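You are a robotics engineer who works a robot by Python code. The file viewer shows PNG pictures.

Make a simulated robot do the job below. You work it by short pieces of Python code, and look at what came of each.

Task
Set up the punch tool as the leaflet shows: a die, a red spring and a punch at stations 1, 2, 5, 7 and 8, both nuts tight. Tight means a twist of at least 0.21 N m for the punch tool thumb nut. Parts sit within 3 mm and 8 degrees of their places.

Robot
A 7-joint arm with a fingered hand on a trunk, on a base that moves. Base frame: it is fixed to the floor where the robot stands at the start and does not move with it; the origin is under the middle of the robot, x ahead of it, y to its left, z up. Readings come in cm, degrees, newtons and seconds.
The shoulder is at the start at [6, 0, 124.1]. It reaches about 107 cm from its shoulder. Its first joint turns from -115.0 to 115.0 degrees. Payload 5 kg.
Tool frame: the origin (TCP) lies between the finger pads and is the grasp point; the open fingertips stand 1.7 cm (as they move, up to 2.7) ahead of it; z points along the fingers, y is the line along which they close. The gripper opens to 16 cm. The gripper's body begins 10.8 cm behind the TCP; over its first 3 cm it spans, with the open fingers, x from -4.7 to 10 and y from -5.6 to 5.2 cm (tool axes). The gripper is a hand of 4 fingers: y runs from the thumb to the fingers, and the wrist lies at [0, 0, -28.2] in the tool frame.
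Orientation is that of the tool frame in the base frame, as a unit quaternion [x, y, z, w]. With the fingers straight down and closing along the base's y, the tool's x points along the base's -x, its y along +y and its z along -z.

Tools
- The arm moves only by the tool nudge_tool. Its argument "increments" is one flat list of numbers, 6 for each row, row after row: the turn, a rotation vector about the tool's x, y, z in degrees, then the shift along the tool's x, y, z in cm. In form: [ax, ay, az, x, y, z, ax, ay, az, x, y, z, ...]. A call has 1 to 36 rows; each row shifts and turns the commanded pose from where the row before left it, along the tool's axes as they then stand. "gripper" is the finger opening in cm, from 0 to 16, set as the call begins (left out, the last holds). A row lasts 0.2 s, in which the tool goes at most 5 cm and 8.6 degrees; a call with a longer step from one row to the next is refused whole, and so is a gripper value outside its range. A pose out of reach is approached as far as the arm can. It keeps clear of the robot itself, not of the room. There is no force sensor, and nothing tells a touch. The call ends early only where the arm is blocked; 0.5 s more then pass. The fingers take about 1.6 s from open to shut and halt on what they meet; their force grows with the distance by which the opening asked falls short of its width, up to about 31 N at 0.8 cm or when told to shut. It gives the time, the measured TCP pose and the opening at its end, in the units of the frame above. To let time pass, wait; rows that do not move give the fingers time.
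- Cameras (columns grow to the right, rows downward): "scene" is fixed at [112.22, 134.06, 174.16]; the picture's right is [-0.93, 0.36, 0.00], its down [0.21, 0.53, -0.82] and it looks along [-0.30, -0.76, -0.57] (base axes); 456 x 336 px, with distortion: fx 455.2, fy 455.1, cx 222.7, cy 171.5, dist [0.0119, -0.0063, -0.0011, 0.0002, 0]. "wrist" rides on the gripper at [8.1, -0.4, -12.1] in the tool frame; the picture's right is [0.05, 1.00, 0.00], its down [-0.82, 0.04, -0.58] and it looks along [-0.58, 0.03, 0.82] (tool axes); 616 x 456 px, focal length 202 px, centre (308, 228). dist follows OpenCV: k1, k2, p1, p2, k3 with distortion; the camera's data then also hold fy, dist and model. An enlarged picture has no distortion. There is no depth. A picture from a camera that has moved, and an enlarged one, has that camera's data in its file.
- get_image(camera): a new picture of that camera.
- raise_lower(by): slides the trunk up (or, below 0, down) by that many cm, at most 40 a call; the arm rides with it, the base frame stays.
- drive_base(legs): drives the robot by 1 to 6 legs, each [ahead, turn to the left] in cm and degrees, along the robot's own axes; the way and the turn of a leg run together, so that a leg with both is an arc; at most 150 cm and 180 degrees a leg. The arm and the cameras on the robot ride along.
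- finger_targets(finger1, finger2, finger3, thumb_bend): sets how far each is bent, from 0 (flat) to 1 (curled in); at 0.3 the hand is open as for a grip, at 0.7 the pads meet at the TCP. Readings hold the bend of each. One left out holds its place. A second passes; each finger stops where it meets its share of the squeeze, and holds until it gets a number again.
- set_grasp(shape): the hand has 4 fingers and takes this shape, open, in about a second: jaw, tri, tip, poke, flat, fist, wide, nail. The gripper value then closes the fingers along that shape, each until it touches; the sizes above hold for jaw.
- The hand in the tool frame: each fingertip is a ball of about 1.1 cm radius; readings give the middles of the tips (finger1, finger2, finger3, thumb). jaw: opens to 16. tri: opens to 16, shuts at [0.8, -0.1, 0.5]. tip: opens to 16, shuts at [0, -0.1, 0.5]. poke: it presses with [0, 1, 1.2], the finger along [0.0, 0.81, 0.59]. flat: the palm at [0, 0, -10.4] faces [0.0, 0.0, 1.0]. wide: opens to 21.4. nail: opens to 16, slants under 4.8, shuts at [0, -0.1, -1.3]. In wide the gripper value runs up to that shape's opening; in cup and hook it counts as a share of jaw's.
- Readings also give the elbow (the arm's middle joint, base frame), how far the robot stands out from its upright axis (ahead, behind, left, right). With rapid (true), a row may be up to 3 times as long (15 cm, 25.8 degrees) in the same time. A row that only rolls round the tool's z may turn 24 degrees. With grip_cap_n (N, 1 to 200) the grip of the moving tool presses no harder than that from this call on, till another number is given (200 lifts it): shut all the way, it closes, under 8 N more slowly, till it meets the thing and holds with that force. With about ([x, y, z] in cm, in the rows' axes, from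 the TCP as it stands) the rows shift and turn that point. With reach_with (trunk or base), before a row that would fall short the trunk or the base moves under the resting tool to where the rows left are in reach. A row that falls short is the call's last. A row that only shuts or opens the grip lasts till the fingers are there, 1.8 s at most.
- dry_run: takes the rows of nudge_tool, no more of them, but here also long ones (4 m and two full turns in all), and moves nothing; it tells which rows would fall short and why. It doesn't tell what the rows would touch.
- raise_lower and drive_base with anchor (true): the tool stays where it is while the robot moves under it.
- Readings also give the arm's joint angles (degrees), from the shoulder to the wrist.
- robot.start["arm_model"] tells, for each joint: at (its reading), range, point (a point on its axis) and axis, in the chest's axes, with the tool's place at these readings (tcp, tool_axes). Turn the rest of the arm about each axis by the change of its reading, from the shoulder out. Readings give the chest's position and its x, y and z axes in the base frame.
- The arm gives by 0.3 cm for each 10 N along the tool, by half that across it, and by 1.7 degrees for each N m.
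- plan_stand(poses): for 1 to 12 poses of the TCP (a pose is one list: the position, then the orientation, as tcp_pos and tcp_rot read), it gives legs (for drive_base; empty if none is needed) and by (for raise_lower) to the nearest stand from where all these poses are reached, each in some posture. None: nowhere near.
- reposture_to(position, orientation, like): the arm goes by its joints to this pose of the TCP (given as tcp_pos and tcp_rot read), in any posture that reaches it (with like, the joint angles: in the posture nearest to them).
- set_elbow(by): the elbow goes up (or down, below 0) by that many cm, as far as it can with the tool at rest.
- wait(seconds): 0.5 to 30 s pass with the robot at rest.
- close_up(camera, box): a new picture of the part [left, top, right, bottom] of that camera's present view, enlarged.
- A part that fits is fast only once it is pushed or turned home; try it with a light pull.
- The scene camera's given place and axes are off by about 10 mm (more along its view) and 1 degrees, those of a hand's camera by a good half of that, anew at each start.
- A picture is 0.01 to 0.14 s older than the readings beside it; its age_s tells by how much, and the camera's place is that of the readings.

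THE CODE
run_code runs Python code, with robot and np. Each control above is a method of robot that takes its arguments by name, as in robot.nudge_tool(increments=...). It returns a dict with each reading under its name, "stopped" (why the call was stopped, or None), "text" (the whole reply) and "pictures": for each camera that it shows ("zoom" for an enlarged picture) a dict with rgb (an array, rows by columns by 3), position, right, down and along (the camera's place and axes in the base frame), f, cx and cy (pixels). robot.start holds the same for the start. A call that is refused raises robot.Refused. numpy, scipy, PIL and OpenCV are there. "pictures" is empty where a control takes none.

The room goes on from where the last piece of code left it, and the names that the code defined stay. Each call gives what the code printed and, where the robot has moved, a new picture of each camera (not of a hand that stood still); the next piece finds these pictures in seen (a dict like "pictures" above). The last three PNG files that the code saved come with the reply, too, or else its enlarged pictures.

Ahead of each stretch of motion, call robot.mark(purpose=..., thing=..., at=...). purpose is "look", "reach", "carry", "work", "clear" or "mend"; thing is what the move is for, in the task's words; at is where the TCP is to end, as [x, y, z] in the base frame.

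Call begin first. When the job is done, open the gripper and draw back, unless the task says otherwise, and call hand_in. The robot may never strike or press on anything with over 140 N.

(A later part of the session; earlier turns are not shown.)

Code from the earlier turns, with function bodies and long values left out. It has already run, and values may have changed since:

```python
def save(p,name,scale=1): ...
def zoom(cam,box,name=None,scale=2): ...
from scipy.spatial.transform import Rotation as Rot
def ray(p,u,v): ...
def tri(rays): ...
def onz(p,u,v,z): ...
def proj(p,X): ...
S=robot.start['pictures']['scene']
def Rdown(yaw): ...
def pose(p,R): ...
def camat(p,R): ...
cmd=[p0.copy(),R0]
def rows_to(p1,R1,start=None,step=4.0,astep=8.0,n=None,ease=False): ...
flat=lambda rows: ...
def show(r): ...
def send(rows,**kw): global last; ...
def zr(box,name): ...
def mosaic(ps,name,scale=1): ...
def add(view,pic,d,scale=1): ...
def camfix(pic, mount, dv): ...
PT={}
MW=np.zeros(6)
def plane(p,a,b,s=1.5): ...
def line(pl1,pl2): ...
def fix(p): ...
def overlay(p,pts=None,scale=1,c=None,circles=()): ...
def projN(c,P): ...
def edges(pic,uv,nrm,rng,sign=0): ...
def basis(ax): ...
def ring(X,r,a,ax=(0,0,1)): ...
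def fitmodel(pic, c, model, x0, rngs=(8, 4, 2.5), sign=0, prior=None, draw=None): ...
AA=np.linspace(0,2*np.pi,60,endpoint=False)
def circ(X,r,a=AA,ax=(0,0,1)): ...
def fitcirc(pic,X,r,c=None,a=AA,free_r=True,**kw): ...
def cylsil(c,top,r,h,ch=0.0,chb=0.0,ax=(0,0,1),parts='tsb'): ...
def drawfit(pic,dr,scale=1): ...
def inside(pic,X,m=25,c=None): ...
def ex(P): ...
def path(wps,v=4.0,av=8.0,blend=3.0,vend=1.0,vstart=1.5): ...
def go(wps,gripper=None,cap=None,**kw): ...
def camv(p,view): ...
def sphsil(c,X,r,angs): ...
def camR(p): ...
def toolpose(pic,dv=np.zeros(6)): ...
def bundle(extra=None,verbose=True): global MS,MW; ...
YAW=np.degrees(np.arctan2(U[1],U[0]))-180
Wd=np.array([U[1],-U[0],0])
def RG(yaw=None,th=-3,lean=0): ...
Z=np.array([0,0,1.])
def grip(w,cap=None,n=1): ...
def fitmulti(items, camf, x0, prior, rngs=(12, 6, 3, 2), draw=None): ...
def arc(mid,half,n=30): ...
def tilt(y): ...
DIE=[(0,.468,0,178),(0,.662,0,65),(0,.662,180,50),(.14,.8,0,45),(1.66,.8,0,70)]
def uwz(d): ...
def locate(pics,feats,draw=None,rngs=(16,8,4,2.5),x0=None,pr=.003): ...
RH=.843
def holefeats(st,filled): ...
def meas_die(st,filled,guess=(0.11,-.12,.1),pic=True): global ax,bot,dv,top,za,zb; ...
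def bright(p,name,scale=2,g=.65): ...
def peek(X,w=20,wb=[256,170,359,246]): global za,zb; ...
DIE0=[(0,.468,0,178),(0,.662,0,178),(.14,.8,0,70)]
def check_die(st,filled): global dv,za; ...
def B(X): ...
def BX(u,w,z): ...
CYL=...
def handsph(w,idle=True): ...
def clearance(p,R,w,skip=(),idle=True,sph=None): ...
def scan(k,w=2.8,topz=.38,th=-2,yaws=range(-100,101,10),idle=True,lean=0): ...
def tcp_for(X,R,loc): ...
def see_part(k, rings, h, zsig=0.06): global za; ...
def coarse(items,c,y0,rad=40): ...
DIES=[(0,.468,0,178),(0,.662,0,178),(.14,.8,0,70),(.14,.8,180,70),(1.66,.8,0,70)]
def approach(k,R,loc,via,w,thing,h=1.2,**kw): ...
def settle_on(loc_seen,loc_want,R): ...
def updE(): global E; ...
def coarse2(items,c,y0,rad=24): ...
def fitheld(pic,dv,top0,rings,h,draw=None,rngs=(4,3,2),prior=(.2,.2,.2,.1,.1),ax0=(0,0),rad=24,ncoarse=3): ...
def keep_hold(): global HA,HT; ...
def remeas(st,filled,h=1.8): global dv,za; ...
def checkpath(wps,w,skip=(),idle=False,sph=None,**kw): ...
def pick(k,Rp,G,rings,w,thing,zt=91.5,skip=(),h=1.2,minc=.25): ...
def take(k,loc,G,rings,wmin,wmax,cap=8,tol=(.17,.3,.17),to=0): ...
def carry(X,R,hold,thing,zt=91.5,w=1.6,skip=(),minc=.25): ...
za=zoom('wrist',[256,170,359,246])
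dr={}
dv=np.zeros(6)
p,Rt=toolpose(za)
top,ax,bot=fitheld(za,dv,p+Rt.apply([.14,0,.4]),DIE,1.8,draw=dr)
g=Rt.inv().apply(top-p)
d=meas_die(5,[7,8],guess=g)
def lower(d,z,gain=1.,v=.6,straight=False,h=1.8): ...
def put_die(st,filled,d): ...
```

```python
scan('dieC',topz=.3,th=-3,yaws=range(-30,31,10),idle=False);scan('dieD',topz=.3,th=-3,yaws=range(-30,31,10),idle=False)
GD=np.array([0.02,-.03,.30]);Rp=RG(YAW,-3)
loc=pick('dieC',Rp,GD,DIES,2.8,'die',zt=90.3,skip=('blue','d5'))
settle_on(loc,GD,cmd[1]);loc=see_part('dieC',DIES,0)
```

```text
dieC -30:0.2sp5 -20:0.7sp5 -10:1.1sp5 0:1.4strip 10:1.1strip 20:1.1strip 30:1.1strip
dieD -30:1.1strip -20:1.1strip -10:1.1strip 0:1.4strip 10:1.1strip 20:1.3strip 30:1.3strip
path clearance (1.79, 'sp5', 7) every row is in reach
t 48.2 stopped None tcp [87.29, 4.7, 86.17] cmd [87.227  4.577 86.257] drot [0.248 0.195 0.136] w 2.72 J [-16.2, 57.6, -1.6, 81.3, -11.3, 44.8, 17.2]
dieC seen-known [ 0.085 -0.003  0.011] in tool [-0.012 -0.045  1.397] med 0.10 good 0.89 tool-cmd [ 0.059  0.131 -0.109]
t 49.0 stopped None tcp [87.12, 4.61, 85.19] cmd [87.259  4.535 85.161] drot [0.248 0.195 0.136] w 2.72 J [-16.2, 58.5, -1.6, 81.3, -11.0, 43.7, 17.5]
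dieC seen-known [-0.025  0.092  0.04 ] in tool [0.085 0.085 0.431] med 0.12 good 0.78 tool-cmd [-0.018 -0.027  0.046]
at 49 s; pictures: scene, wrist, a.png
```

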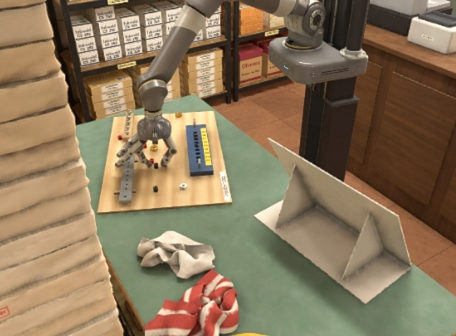

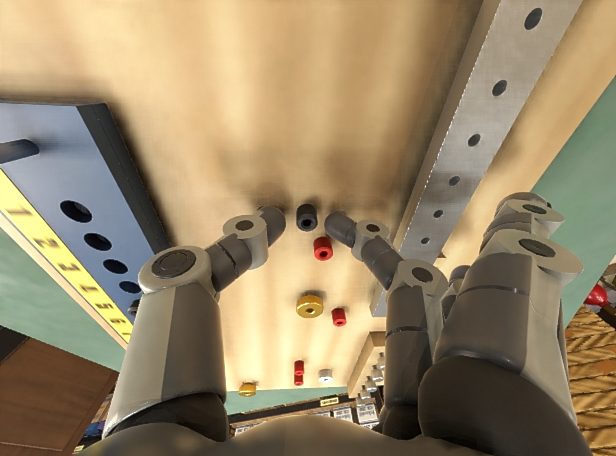

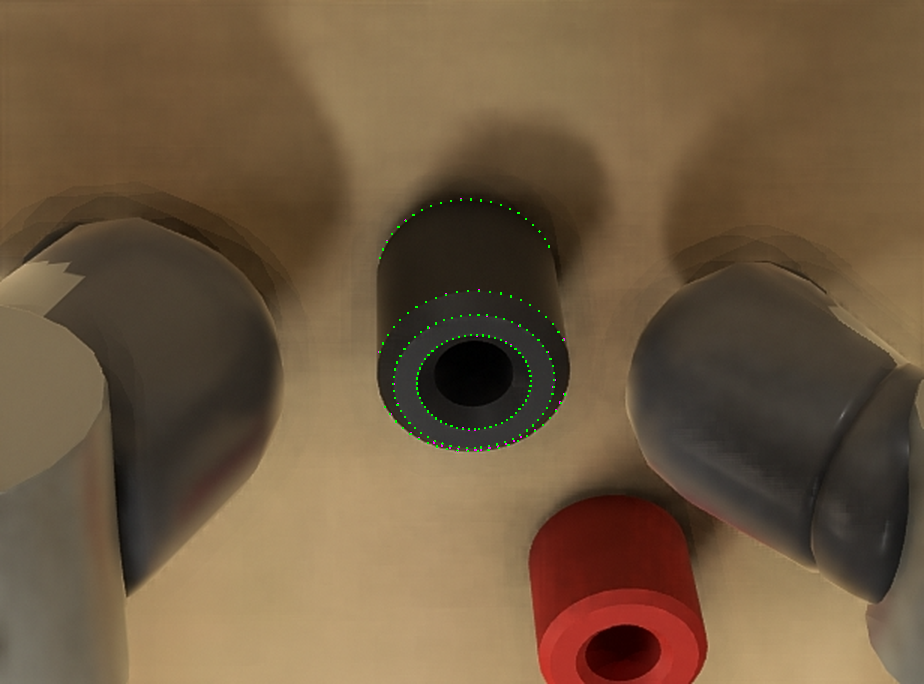

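```python
go([(cmd[0]+cmd[1].apply(loc-GD),cmd[1])],v=.4,vstart=.4,vend=.4);loc=see_part('dieC',DIES,0)
r=robot.finger_targets(finger2=.72,thumb_bend=.72);last=r;show(r);print(r['fingertips'],r['bend'])
def look_held(rings,h,guess):
    global za,dv,top,ax,bot
    za=zoom('wrist',[256,170,359,246]);dr={};dv=np.zeros(6);p,Rt=toolpose(za)
    top,ax,bot=fitheld(za,dv,p+Rt.apply(guess),rings,h,draw=dr)
    g=Rt.inv().apply(top-p);print('in tool',g);bright(drawfit(za,dr[id(za)],1.5),'a.png',1);return g
g=look_held(DIE,1.8,loc)
```

```text
t 49.4 stopped None tcp [87.32, 4.81, 85.1] cmd [87.394  4.566 85.035] drot [0.248 0.195 0.136] w 2.72 J [-16.2, 58.8, -1.6, 80.9, -11.0, 43.9, 17.5]
dieC seen-known [-0.093  0.052  0.034] in tool [-0.051 -0.002  0.266] med 0.13 good 0.81 tool-cmd [-0.08  -0.007  0.003]
t 50.7 stopped None tcp [87.32, 4.8, 85.1] cmd [87.394  4.566 85.035] drot [0.178 0.286 0.138] w 13.06 J [-16.2, 58.8, -1.6, 80.9, -11.0, 43.8, 17.5]
[[3.0, 12.5, -1.53], [0.03, 1.86, 0.69], [-3.05, 12.39, -1.48], [0.03, -1.64, 0.4]] [0.01, 0.66, 0.02, 0.69]
held top [87.533  4.474 84.85 ] tilt u,w deg [0.051 4.259] med 0.09 good 0.68
in tool [-0.019  0.223  0.206]
at 51 s; pictures: scene, wrist, a.png
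```

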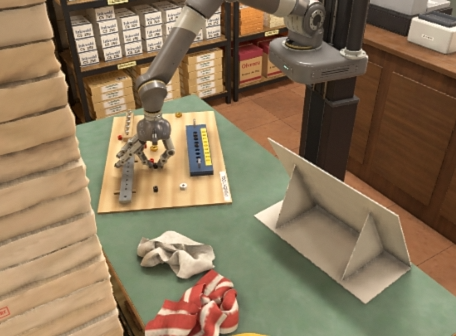

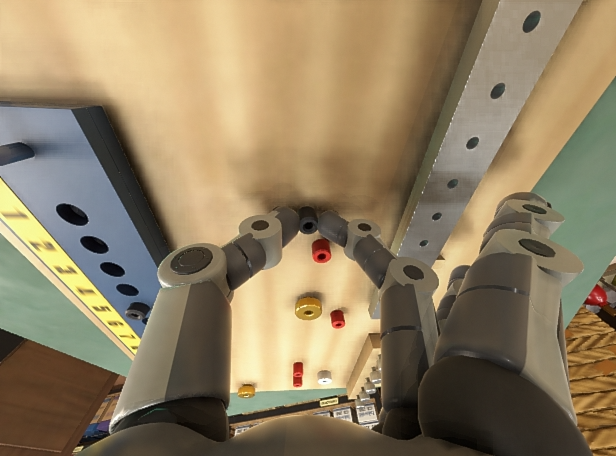

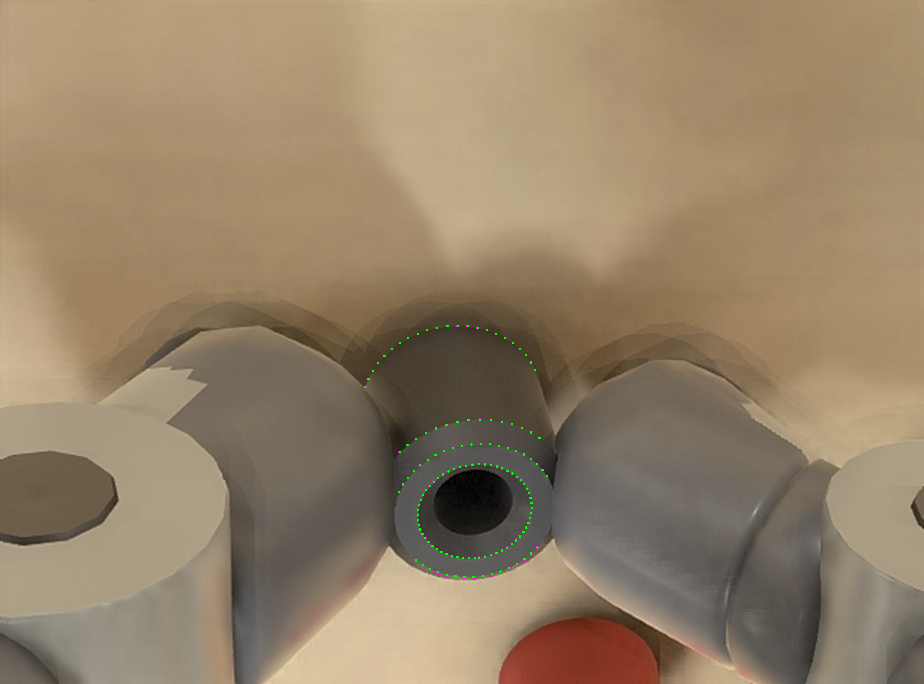

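```python
CYL.pop('dieC')
def occluders(p,Rt,held=None,w=1.6):
    O=[(p+Rt.apply(l),r+.2) for l,r in handsph(w,False)]
    if held is not None:
        tp,a,h,r=held;O+=[(tp-a*s,r*1.1+.05) for s in np.linspace(0.1,h-.1,6)]
    for k,(T,r) in CYL.items():
        if k[0]=='d' and len(k)==2: O+=[(T-Z*s,.95) for s in(0.1,.5)]
        if k.startswith('stud'): O+=[(T-Z*s,.55) for s in np.linspace(0,3.6,10)]
    return O
def vis(c,P,O):
    o=c['position'];D=P-o;L=np.linalg.norm(D,axis=1);D=D/L[:,None];ok=np.ones(len(P),bool)
    for X,r in O:
        s=D@(X-o);dist=np.sqrt(np.maximum(np.sum((X-o)**2)-s*s,0));ok&=~((dist<r)&(s<L))
    return ok
BOXES=([256,170,359,246],[240,85,380,189],[240,5,380,109],[256,232,359,308])
def locate2(circles,held_tool=None,w=1.6,x0=None):
    global za,dv,DR,ZS
    ZS=[zoom('wrist',b) for b in BOXES];za=ZS[0];c=fix(za);p,Rt=toolpose(za);DR={}
    O=occluders(p,Rt,None if held_tool is None else (p+Rt.apply(held_tool[0]),Rt.apply(held_tool[1]),held_tool[2],held_tool[3]),w);F=[]
    for X,r in circles:
        m=vis(c,ring(X,r,AA),O)
        if m.sum()>10: F.append((X,r,AA[m],0))
    items=[]
    for pic in ZS:
        for X,rad,a,sg in F:
            uv=projN(fix(pic),ring(X,rad,a));m=(uv[:,0]>4)&(uv[:,0]<612)&(uv[:,1]>4)&(uv[:,1]<452)
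            if m.sum()>8 and (X-c['position'])@c['along']>2: items.append((pic,(lambda x,c,X=X,rad=rad,a=a[m]:circ(X,rad,a)),sg))
    best=None
    for rngs,x00 in (((18,9,5,2.5),np.zeros(6)),((9,5,2.5),np.r_[0,0,0,0,-.08,-.08]),((25,14,7,4,2.5),np.r_[0,0,0,0,-.08,-.1])):
        dr={};x,e,q=fitmulti(items,lambda p,x:camfix(p,MW,x),x00,np.array([.002]*3+[.2]*3),rngs=rngs,draw=dr)
        if best is None or q>best[2]: best=(x,e,q,dr)
        if q>.8: break
    dv,e,q,DR=best;p,Rt=toolpose(za,dv)
    print('locate',np.degrees(dv[:3]),dv[3:],'med %.2f good %.2f n %d'%(e,q,len(items)),'tool-cmd',p-cmd[0]);return p,Rt
def holes(filled): return [(PT['h%d'%i],RH) for i in range(1,10) if i not in filled]
def showfit(name='a.png'): 
    M=[drawfit(z,DR.get(id(z),[])) for z in ZS];im=np.vstack([np.hstack([M[0]['rgb'],M[1]['rgb']]),np.hstack([M[3]['rgb'],M[2]['rgb']])]);bright({'rgb':im},name,1)
def meas_die(st,filled,guess):
    global top,ax,bot
    p,Rt=locate2(holes(filled),(guess,[0,0,-1.],1.8,.8))
    top,ax,bot=fitheld(za,dv,p+Rt.apply(guess),DIE,1.8,draw=DR)
    d=bot-PT['h%d'%st];print('top in tool',Rt.inv().apply(top-p),'bottom - hole (u,w,z)',uwz(d));showfit();return d
def remeas(st,filled,h=1.8):
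    p,Rt=locate2(holes(filled),(HT,HA,1.8,.8));top=p+Rt.apply(HT);d=top-h*Rt.apply(HA)-PT['h%d'%st];print('bottom - hole',uwz(d))
    DR.setdefault(id(za),[]).append((projN(camfix(za,MW,dv),ring(top,.468,AA,Rt.apply(HA))),np.zeros((0,2))));showfit();return d
def check_die(st,filled):
    CYL['d%d'%st]=[PT['h%d'%st]+.9*Z,.8]
    p,Rt=locate2(holes(filled+[st]),None,2.8)
    top,ax,bot=fitheld(za,dv,PT['h%d'%st]+[0.0,0,.88],DIE0,1.8,draw=DR);print('top - hole',uwz(top-PT['h%d'%st]));showfit()
keep_hold()
r=carry(PT['h2']+0.8*Z,RG(YAW,-5),HT-1.8*HA,'die',zt=90.5)
d=meas_die(2,[5,7,8],guess=g)
```

```text
path clearance (0.91, 'blue', 8) every row is in reach
t 52.8 stopped None tcp [72.78, 6.74, 87.72] cmd [72.464  6.941 87.906] drot [ 0.416 -0.054  0.059] w 13.05 J [-25.5, 42.7, -3.9, 112.0, -6.9, 25.1, 30.6]
locate [ 0.11  -0.068  0.004] [ 0.022 -0.096 -0.092] med 0.23 good 0.97 n 5 tool-cmd [ 0.275 -0.312 -0.11 ]
held top [72.998  6.549 87.581] tilt u,w deg [0.077 2.579] med 0.10 good 0.84
top in tool [-0.009  0.252  0.237] bottom - hole (u,w,z) [-0.304  0.461  0.623]
at 53 s; pictures: scene, wrist, a.png
```

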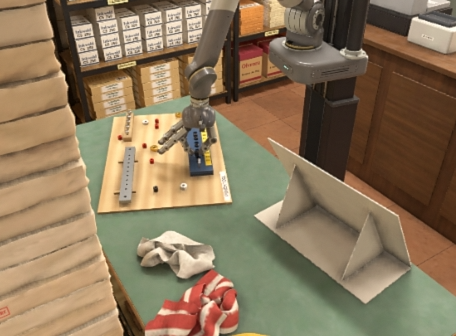

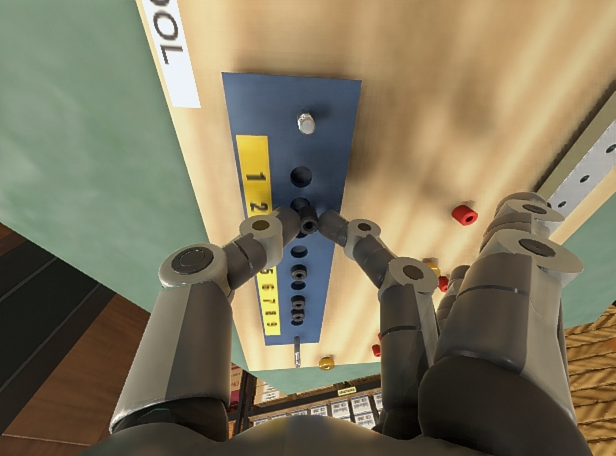

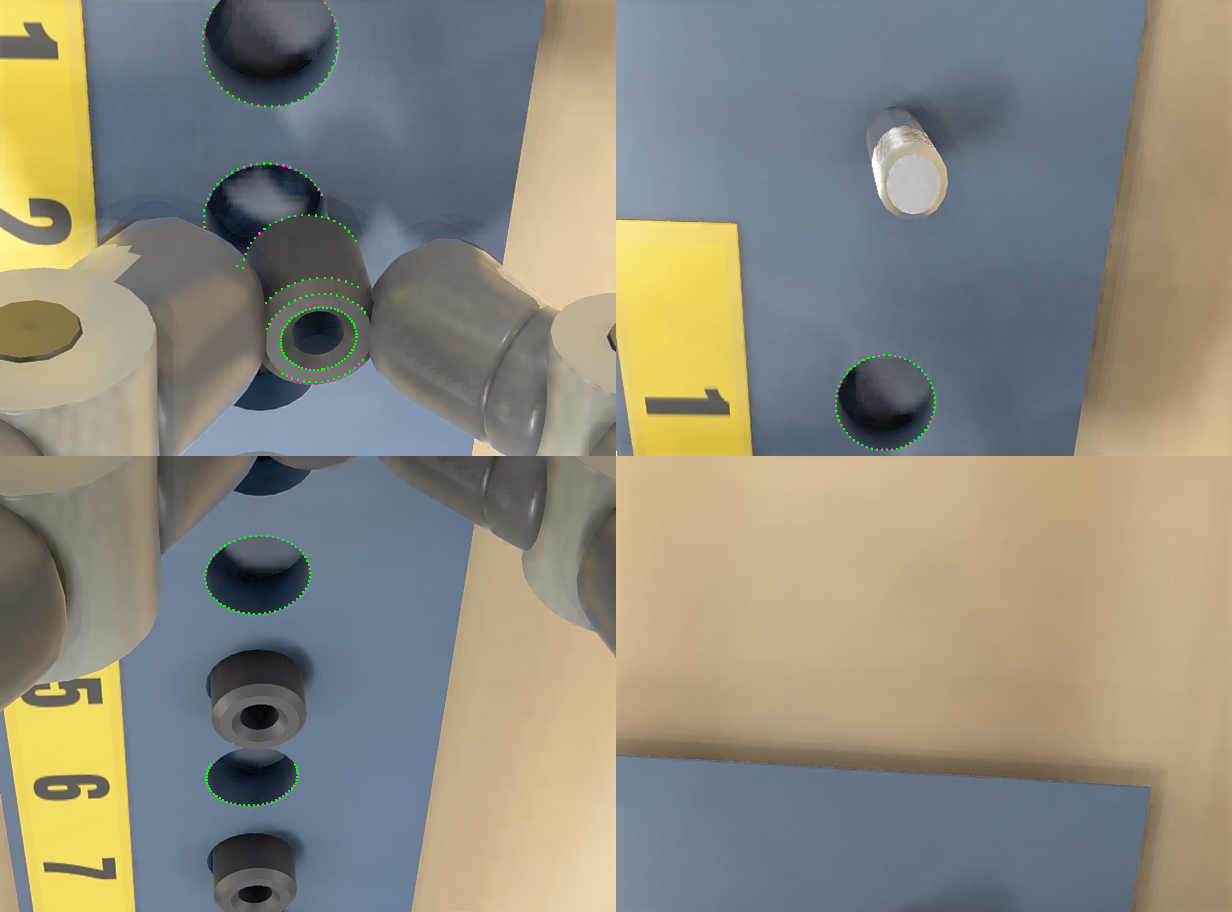

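```python
def put_die(st,filled,d):
    keep_hold();depth=float(np.clip(HT[2]+1.8-1.84,.12,.35));print('depth',depth)
    lower(d,.2,.9,straight=np.degrees(np.arccos(ax[2]))>3);d=remeas(st,filled)
    for i in range(3):
        lower(d,-depth,1.,v=.35);d=remeas(st,filled)
        if np.hypot(d[0],d[1])<.125 and d[2]<.0:
            robot.mark(purpose='clear',thing='die',at=list(cmd[0]));grip(2.8);check_die(st,filled);return
        if d[2]>-depth+.2: print('held up');return
put_die(2,[5,7,8],d)
```

```text
depth 0.19715049352635616
t 53.6 stopped None tcp [72.13, 7.09, 87.39] cmd [72.133  7.312 87.483] drot [ 0.416 -0.054  0.059] w 13.05 J [-26.2, 43.0, -4.0, 112.5, -6.6, 24.3, 31.4]
locate [ 0.104 -0.063  0.037] [-0.051 -0.013 -0.097] med 0.18 good 0.98 n 7 tool-cmd [ 0.068 -0.254 -0.149]
bottom - hole [-0.03  -0.169  0.161]
t 54.4 stopped None tcp [72.47, 7.29, 87.08] cmd [72.304  7.297 87.125] drot [ 0.415 -0.047 -0.102] w 13.03 J [-26.2, 43.6, -3.9, 111.7, -6.6, 24.4, 31.3]
locate [ 0.084 -0.061 -0.041] [-0.054 -0.076 -0.103] med 0.18 good 0.97 n 6 tool-cmd [ 0.196 -0.123  0.029]
bottom - hole [ 0.163  0.088 -0.018]
t 55.0 stopped None tcp [72.42, 7.25, 87.14] cmd [72.177  7.163 86.946] drot [-0.226  0.031  0.062] w 12.95 J [-26.4, 43.4, -4.1, 112.4, -6.4, 23.4, 31.7]
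locate [ 0.148 -0.064 -0.058] [ 0.01  -0.078 -0.122] med 0.15 good 0.91 n 6 tool-cmd [ 0.225 -0.04   0.164]
bottom - hole [ 0.092  0.022 -0.062]
t 55.7 stopped None tcp [72.43, 7.2, 87.09] cmd [72.177  7.163 86.946] drot [-0.226  0.031  0.062] w 1.33 J [-26.4, 43.4, -4.2, 112.4, -6.4, 23.4, 31.7]
[[3.0, 12.5, -1.53], [-0.07, 2.27, 0.64], [-3.05, 12.39, -1.48], [0.01, -1.59, 0.4]] [0.01, 0.64, 0.02, 0.68]
locate [ 0.058 -0.067  0.018] [ 0.043 -0.006 -0.078] med 0.17 good 0.96 n 6 tool-cmd [ 0.232 -0.125  0.107]
held top [72.515  7.008 86.019] tilt u,w deg [ 0.483 -0.572] med 0.06 good 0.81
top - hole [ 0.017 -0.043  0.86 ]
at 56 s; pictures: scene, wrist, a.png
```

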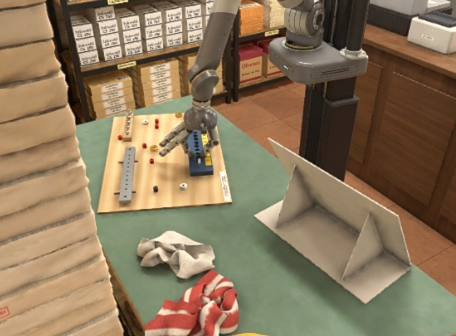

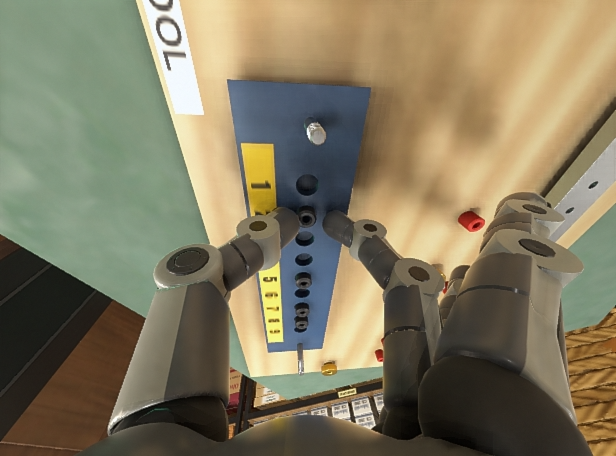

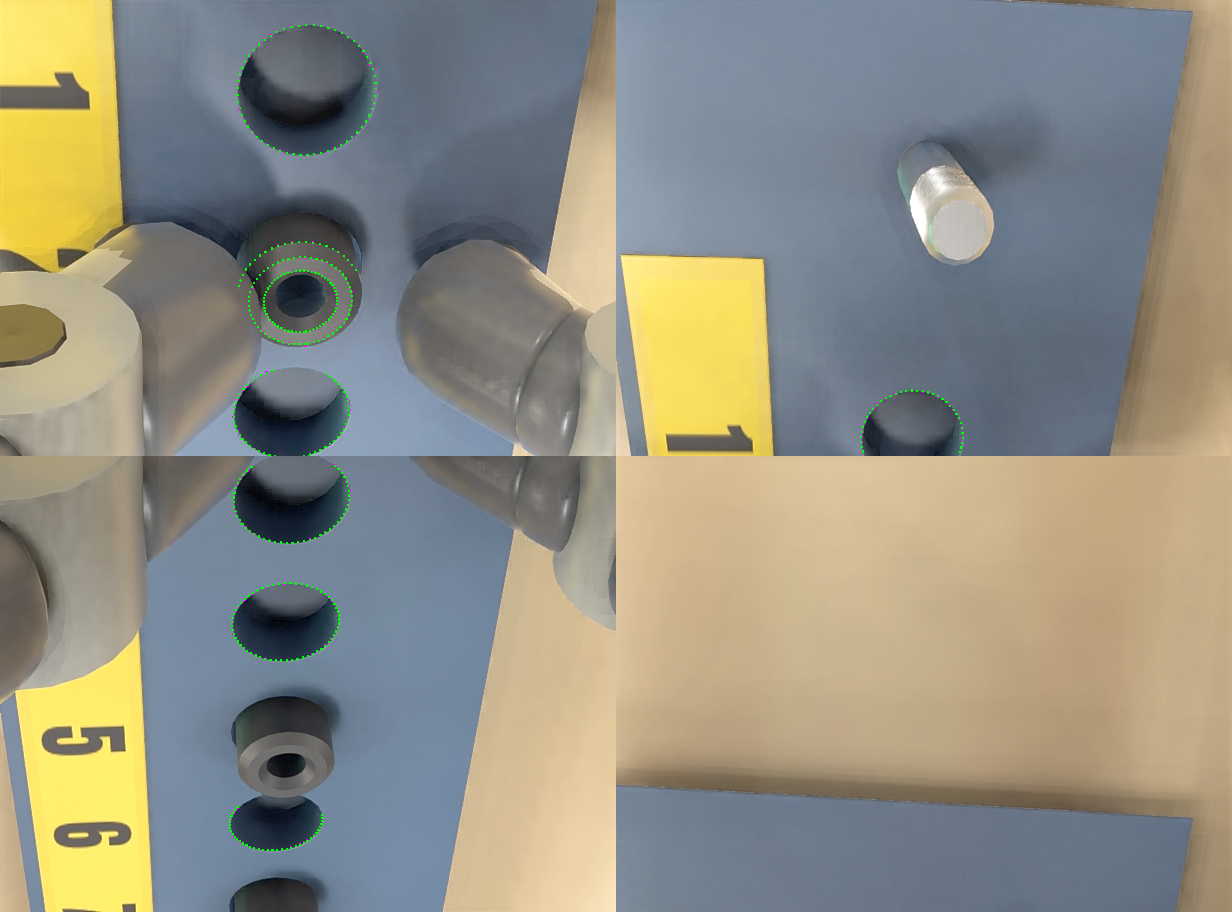

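```python
def pinch2(f=.72,t=.72):
    global last
    r=robot.finger_targets(finger2=f,thumb_bend=t);last=r;show(r);print(r['fingertips'],r['bend']);return r
def settle2(k,loc,G,rings,tol=(.15,.2,.13)):
    settle_on(G+(loc-G)*[.8,.8,1],G,cmd[1]);loc=see_part(k,rings,0)
    if np.any(np.abs(loc-G)>tol):
        go([(cmd[0]+.75*cmd[1].apply(loc-G),cmd[1])],v=.4,vstart=.4,vend=.4);loc=see_part(k,rings,0)
    return loc
GD=np.array([0.02,.12,.33]);Rp=RG(YAW,-3)
loc=pick('dieD',Rp,GD,DIES,2.8,'die',zt=92.3,skip=('blue','d2'))
loc=settle2('dieD',loc,GD,DIES)
pinch2();g=look_held(DIE,1.8,loc)
```

```text
path clearance (2.41, 'strip', 9) every row is in reach
t 58.4 stopped None tcp [90.8, 17.81, 85.94] cmd [90.447 17.68  86.093] drot [-0.026 -0.017  0.221] w 2.71 J [-26.8, 67.8, -3.8, 59.7, -13.6, 58.7, 22.1]
dieD seen-known [-0.004 -0.003  0.126] in tool [0.048 0.068 1.204] med 0.10 good 0.84 tool-cmd [ 0.209 -0.076 -0.03 ]
t 59.2 stopped None tcp [90.57, 17.64, 85.04] cmd [90.457 17.701 85.218] drot [-0.026 -0.017  0.221] w 2.71 J [-26.7, 68.6, -3.8, 59.6, -13.3, 57.9, 22.4]
dieD seen-known [ 0.073 -0.006  0.06 ] in tool [0.14  0.149 0.333] med 0.11 good 0.80 tool-cmd [ 0.156 -0.103 -0.095]
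t 60.5 stopped None tcp [90.52, 17.65, 85.13] cmd [90.457 17.701 85.218] drot [-0.026 -0.017  0.221] w 12.97 J [-26.7, 68.5, -3.8, 59.8, -13.3, 57.7, 22.4]
[[3.0, 12.5, -1.53], [-0.04, 1.89, 0.67], [-3.05, 12.39, -1.48], [0.04, -1.49, 0.53]] [0.01, 0.65, 0.02, 0.7]
held top [90.885 17.719 84.838] tilt u,w deg [0.142 2.647] med 0.11 good 0.71
in tool [0.235 0.288 0.328]
at 60 s; pictures: scene, wrist, a.png
```

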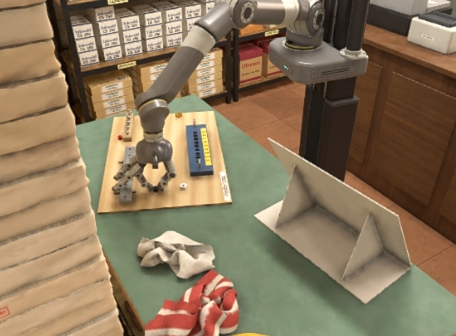

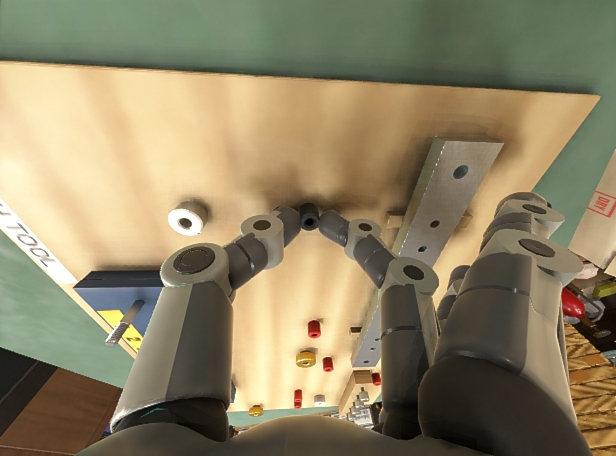

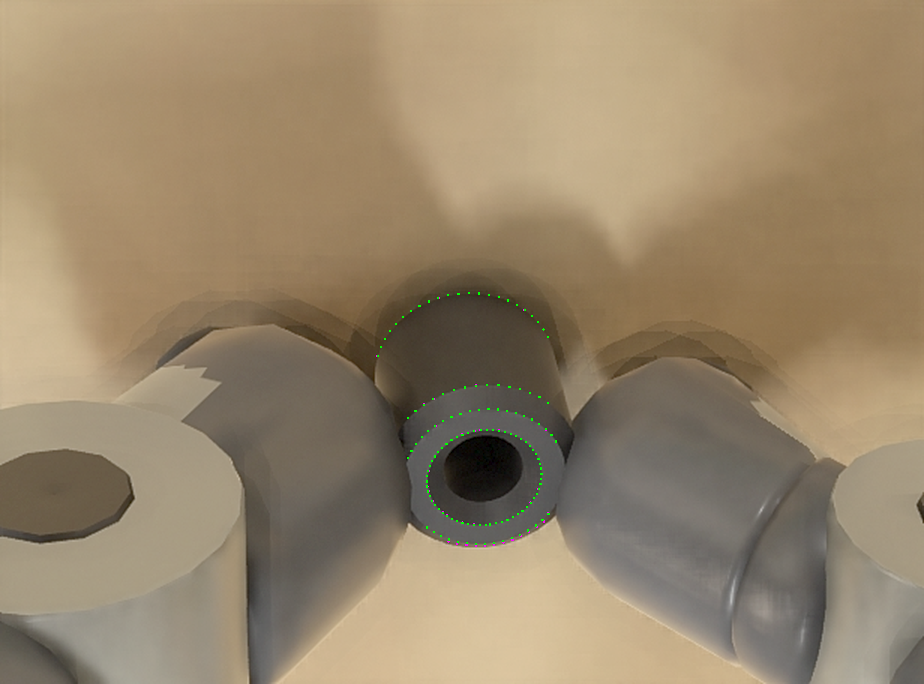

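```python
CYL.pop('dieD');keep_hold()
r=carry(PT['h1']+0.85*Z,RG(YAW,-4.5),HT-1.8*HA,'die',zt=92.2)
d=meas_die(1,[2,5,7,8],guess=g)
def put_die(st,filled,d):
    keep_hold();depth=float(np.clip(HT[2]+1.8-1.86,.12,.35));print('depth',depth)
    lower(d,.2,.75,straight=np.degrees(np.arccos(ax[2]))>3);d=remeas(st,filled)
    for i in range(3):
        lower(d,-depth,.7,v=.35);d=remeas(st,filled)
        if np.hypot(d[0],d[1])<.125 and d[2]<.0:
            robot.mark(purpose='clear',thing='die',at=list(cmd[0]));grip(3.6,n=3);check_die(st,filled);return
        if d[2]>-depth+.2: print('held up');return
```

```text
path clearance (1.11, 'blue', 9) every row is in reach
t 62.9 stopped None tcp [73.0, 9.24, 88.07] cmd [72.801  9.333 88.191] drot [ 0.397 -0.11  -0.104] w 12.64 J [-27.3, 43.5, -3.5, 109.6, -7.5, 27.6, 32.0]
locate [ 0.098 -0.068  0.042] [-0.045 -0.062 -0.085] med 0.16 good 0.98 n 5 tool-cmd [ 0.119 -0.312 -0.087]
held top [73.48   9.004 87.939] tilt u,w deg [-0.993  4.996] med 0.74 good 0.21
top in tool [0.128 0.533 0.203] bottom - hole (u,w,z) [-0.275  0.217  0.987]
at 63 s; pictures: scene, wrist, a.png
```

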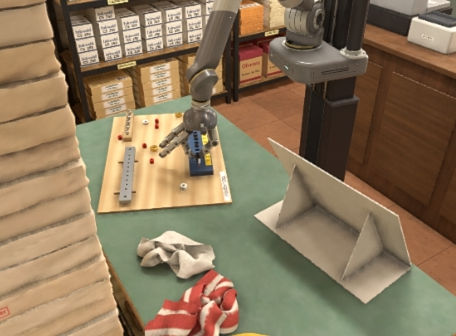

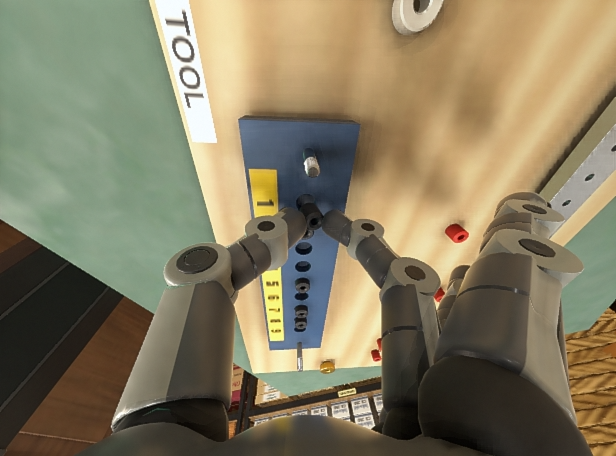

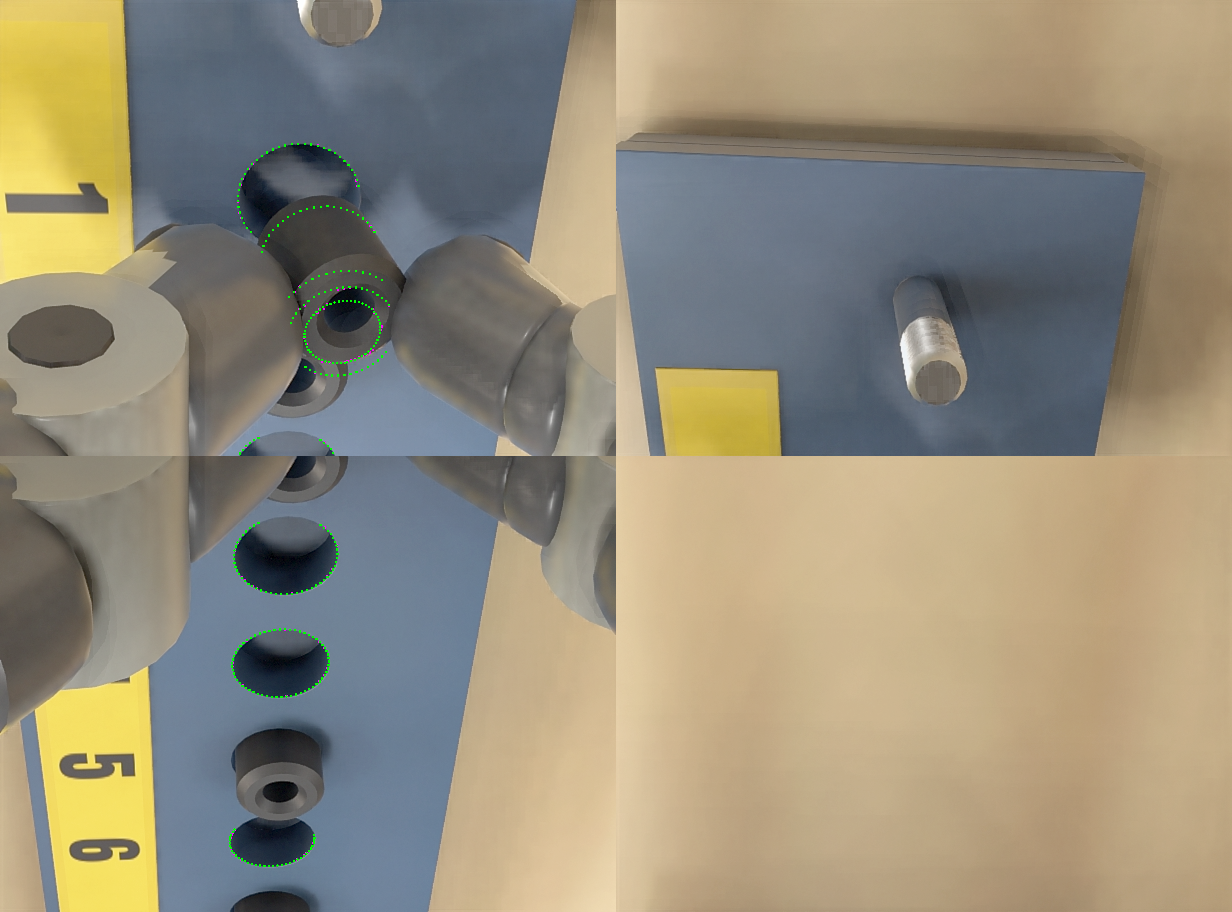

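```python
print(last['fingertips'],last['bend'])
p,Rt=toolpose(za,dv);DR={}
top,ax,bot=fitheld(za,dv,p+Rt.apply([.3,.66,.35]),DIE,1.8,draw=DR,ax0=Wd[:2]*.15,rngs=(6,4,3,2),prior=(.2,.2,.2,.2,.2))
d=bot-PT['h1'];print('top in tool',Rt.inv().apply(top-p),'bottom - hole (u,w,z)',uwz(d))
bright(drawfit(za,DR[id(za)],2),'a.png',1)
u,v=proj(fix(S),PT['h1']);zb=zoom('scene',[u-20,v-19,u+20,v+10]);bright(zb,'b.png',2)
```

```text
[[3.0, 12.5, -1.53], [-0.04, 2.12, 0.84], [-3.05, 12.39, -1.48], [-0.06, -1.17, 0.29]] [0.01, 0.64, 0.02, 0.7]
held top [73.641  9.076 87.743] tilt u,w deg [ 0.669 12.833] med 0.12 good 0.62
top in tool [0.24  0.655 0.409] bottom - hole (u,w,z) [-0.215  0.108  0.83 ]
at 63 s; pictures: a.png, b.png
```

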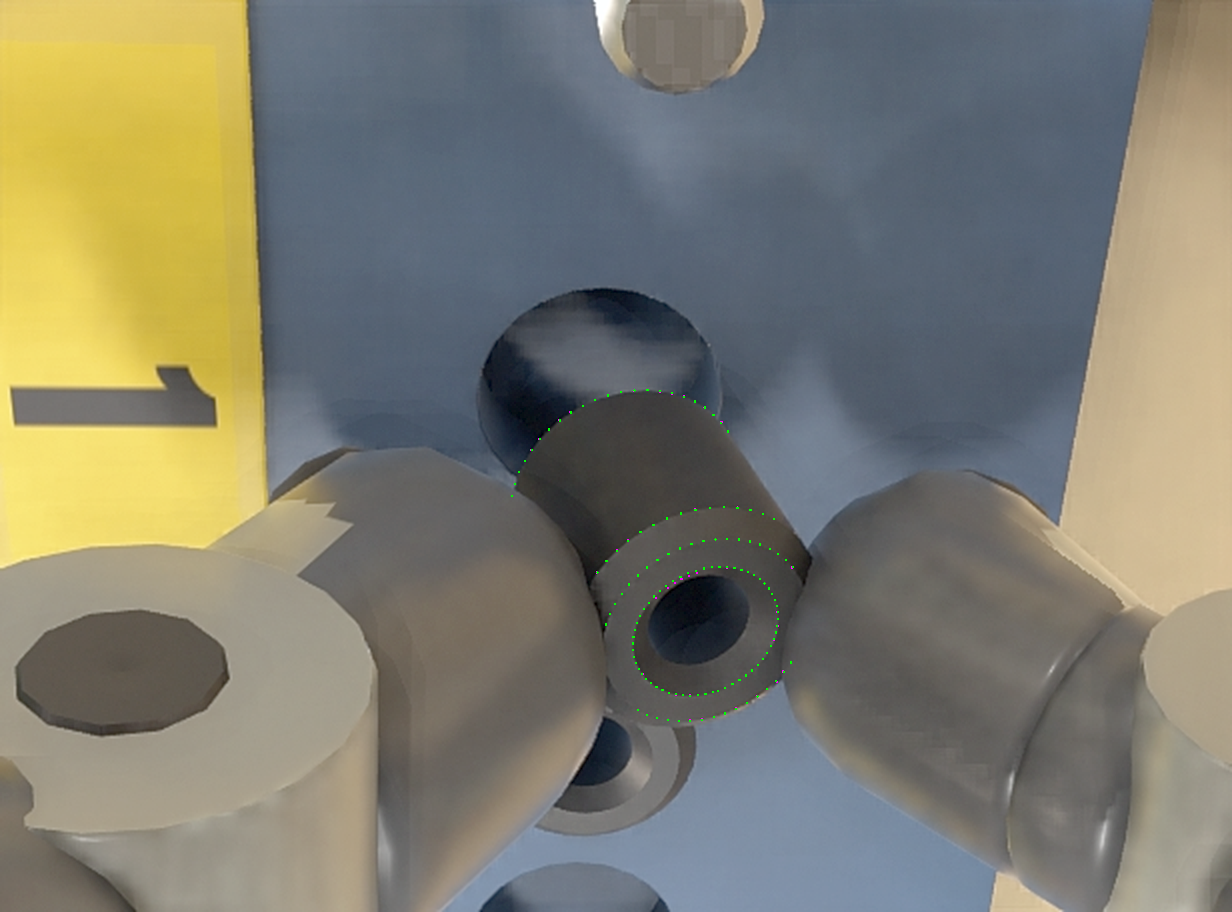

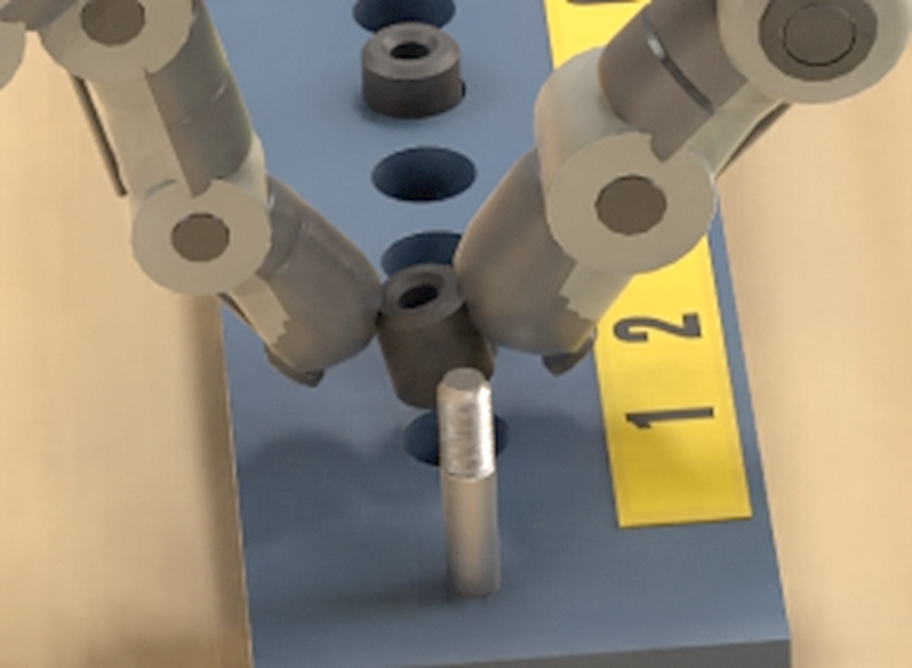

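```python
keep_hold()
def turn_lower(d,z,dR,gain=.8,h=1.8,v=.5):
    R1=dR*cmd[1];b=HT-h*HA;t=cmd[0]-[gain*d[0],gain*d[1],d[2]-z]+cmd[1].apply(b)-R1.apply(b)
    return go([(t,R1)],vstart=v*.8,vend=v*.6,v=v,av=4)
def straighten(frac=1.):
    a=np.cross(ax,Z);return Rot.from_rotvec(frac*a/max(np.linalg.norm(a),1e-9)*np.arcsin(np.linalg.norm(a)))
def refit(circles,rings,h,r,X,ncoarse=3,rad=14):
    global top,ax,bot
    p,Rt=locate2(circles,(HT,HA,h,r));a=Rt.apply(HA)
    top,ax,bot=fitheld(za,dv,p+Rt.apply(HT),rings,h,draw=DR,ax0=a[:2]/a[2],rad=rad,ncoarse=ncoarse)
    d=bot-X;print('top in tool',Rt.inv().apply(top-p),'bottom - place (u,w,z)',uwz(d));showfit();keep_hold();return d
turn_lower(d,.35,straighten(.7))
d=refit(holes([2,5,7,8]),DIE,1.8,.8,PT['h1']);print(last['fingertips'])
```

```text
t 63.9 stopped None tcp [72.49, 9.55, 87.57] cmd [72.44   9.59  87.636] drot [0.393 0.259 0.16 ] w 12.6 J [-38.4, 42.9, -12.0, 116.5, -6.0, 12.8, 43.5]
locate [ 0.009 -0.019  0.066] [-0.063 -0.081  0.068] med 0.15 good 1.00 n 3 tool-cmd [ 0.044 -0.165 -0.117]
held top [73.256  9.468 87.269] tilt u,w deg [-0.115  4.013] med 0.13 good 0.60
top in tool [0.238 0.656 0.416] bottom - place (u,w,z) [ 0.089 -0.089  0.315]
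[[3.0, 12.5, -1.53], [-0.04, 2.12, 0.84], [-3.05, 12.39, -1.48], [-0.06, -1.17, 0.29]]
at 64 s; pictures: scene, wrist, a.png
```

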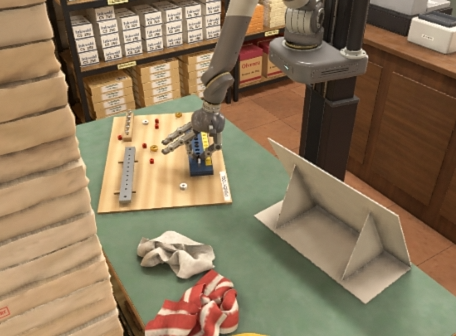

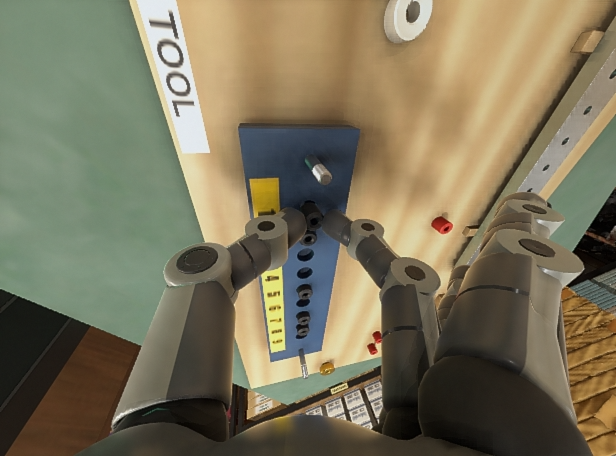

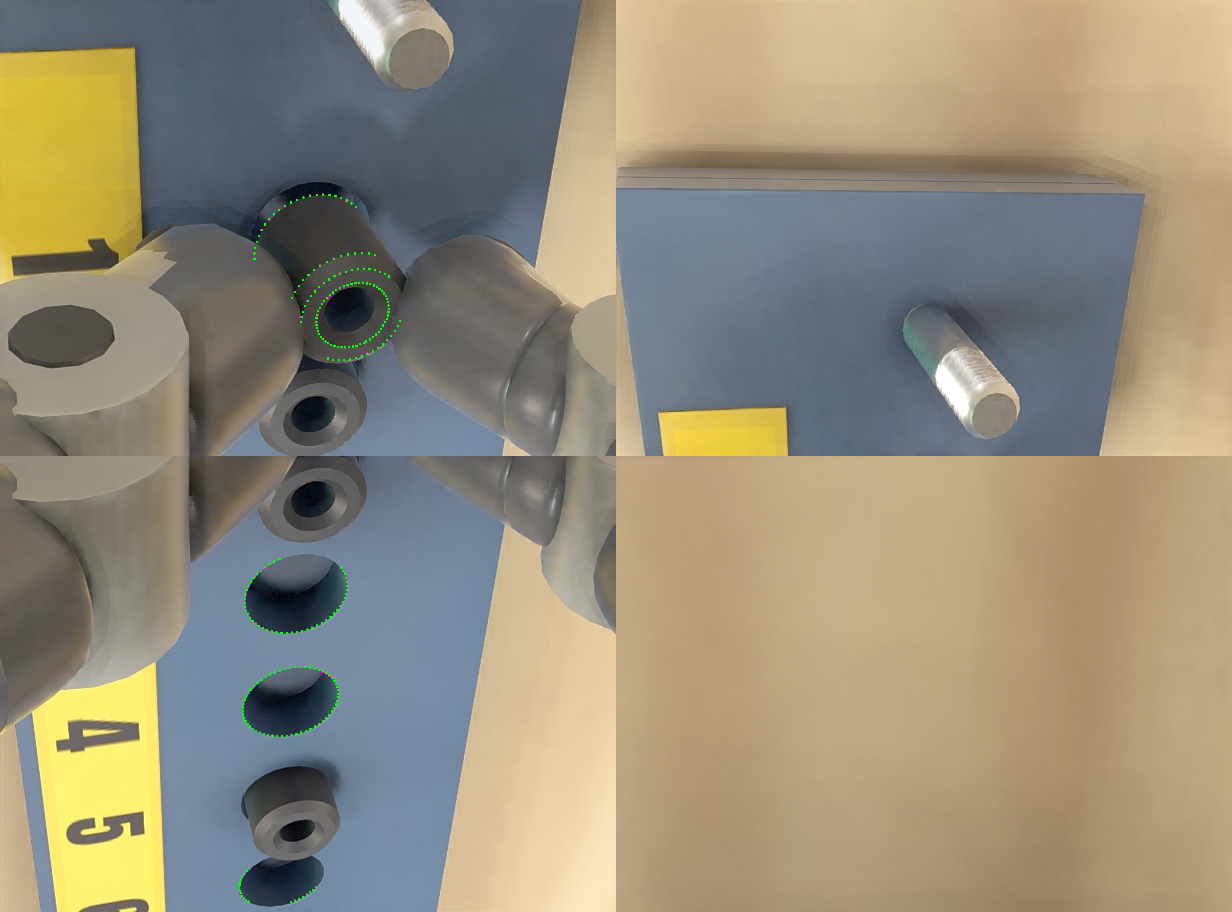

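```python
F=[2,5,7,8]
lower(d,-.14,.7,v=.35);d=remeas(1,F)
if np.hypot(d[0],d[1])<.125 and d[2]<.03:
    robot.mark(purpose='clear',thing='die',at=list(cmd[0]));grip(3.6,n=3);check_die(1,F)
```

```text
t 64.6 stopped None tcp [72.43, 9.53, 87.12] cmd [72.484  9.514 87.182] drot [0.132 0.219 0.084] w 12.58 J [-38.6, 43.5, -12.0, 116.2, -5.8, 12.5, 43.7]
locate [ 0.07  -0.047  0.034] [-0.013 -0.062 -0.149] med 0.16 good 0.96 n 3 tool-cmd [ 0.089 -0.048 -0.009]
bottom - hole [ 0.152 -0.01  -0.032]
at 65 s; pictures: scene, wrist, a.png
```

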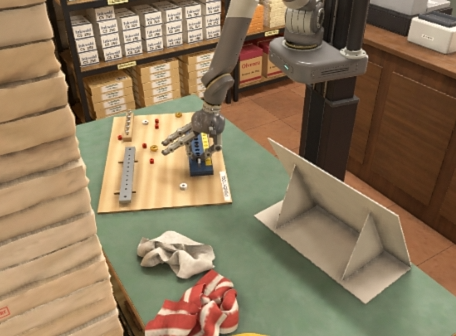

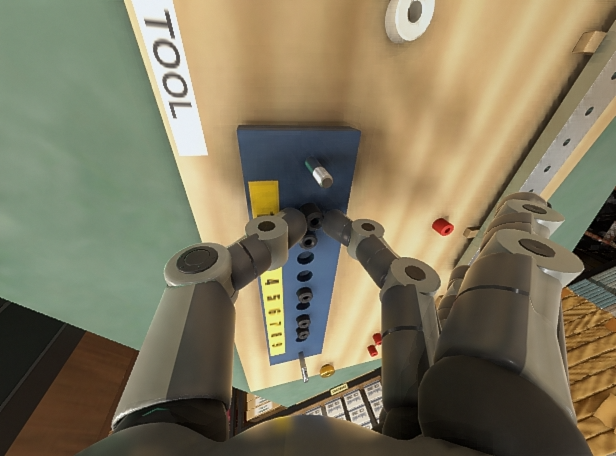

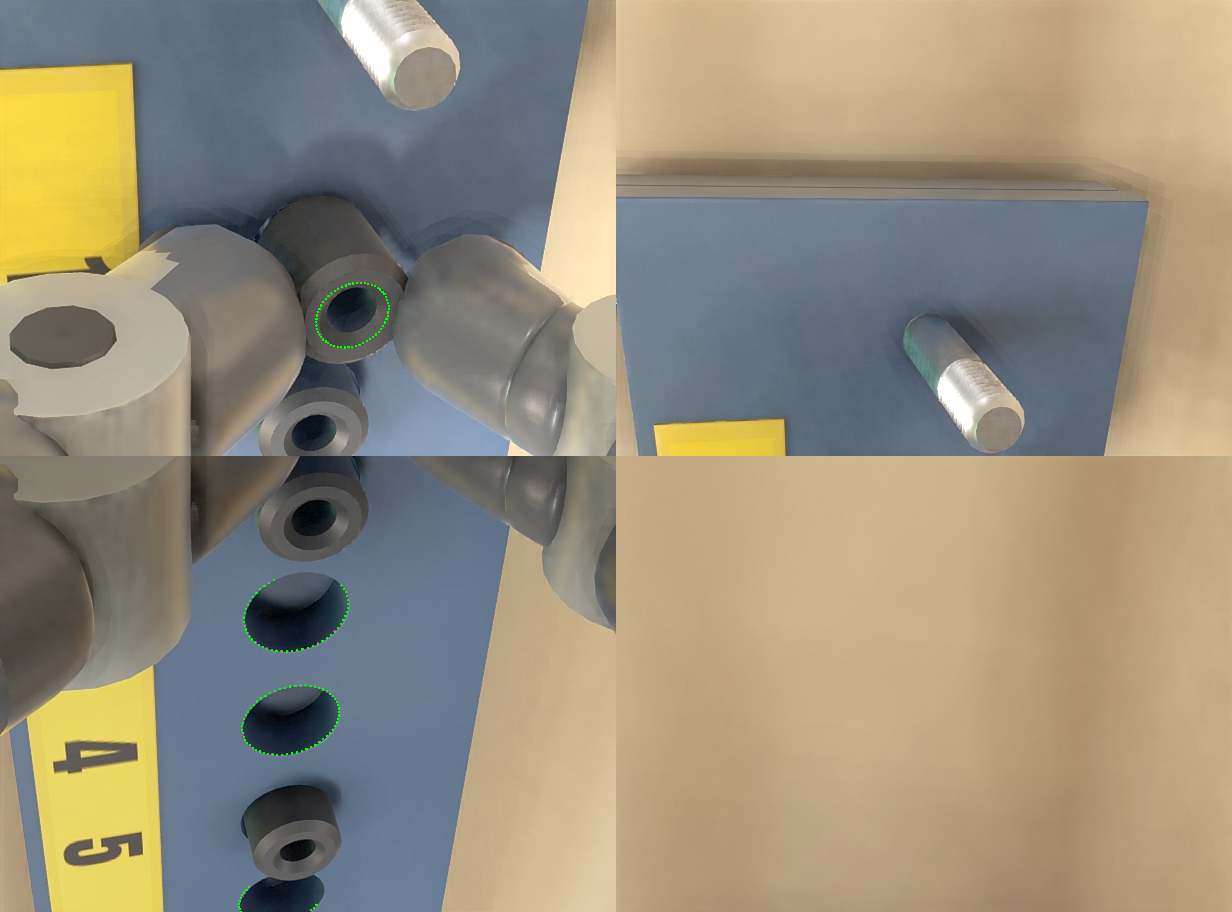

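```python
go([(cmd[0]-[d[0],d[1],.03],cmd[1])],v=.3,vstart=.3,vend=.3);d=remeas(1,F)
if np.hypot(d[0],d[1])<.125 and d[2]<.05:
    robot.mark(purpose='clear',thing='die',at=list(cmd[0]));grip(3.6,n=3);check_die(1,F)
```

```text
t 65.0 stopped None tcp [72.42, 9.49, 87.14] cmd [72.455  9.365 87.152] drot [0.072 0.32  0.004] w 12.59 J [-38.4, 43.4, -12.0, 116.4, -5.8, 12.3, 43.6]
locate [ 0.063 -0.058 -0.073] [0.088 0.09  0.003] med 0.18 good 0.90 n 4 tool-cmd [0.11  0.06  0.041]
bottom - hole [ 0.113 -0.005 -0.01 ]
t 66.9 stopped None tcp [72.71, 9.3, 87.57] cmd [72.455  9.365 87.152] drot [ 0.46   0.188 -0.01 ] w 3.89 J [-37.7, 42.8, -11.6, 116.1, -6.2, 13.5, 42.8]
[[3.0, 12.5, -1.53], [-0.05, 2.91, 0.6], [-3.05, 12.39, -1.48], [-0.01, -3.22, 0.29]] [0.01, 0.61, 0.02, 0.59]
locate [ 0.092 -0.079 -0.021] [ 0.024 -0.026 -0.092] med 0.18 good 1.00 n 3 tool-cmd [ 0.293 -0.151  0.514]
held top [73.187  9.371 86.051] tilt u,w deg [ 0.516 -0.168] med 0.13 good 0.71
top - hole [-0.028 -0.004  0.892]
at 67 s; pictures: scene, wrist, a.png
```

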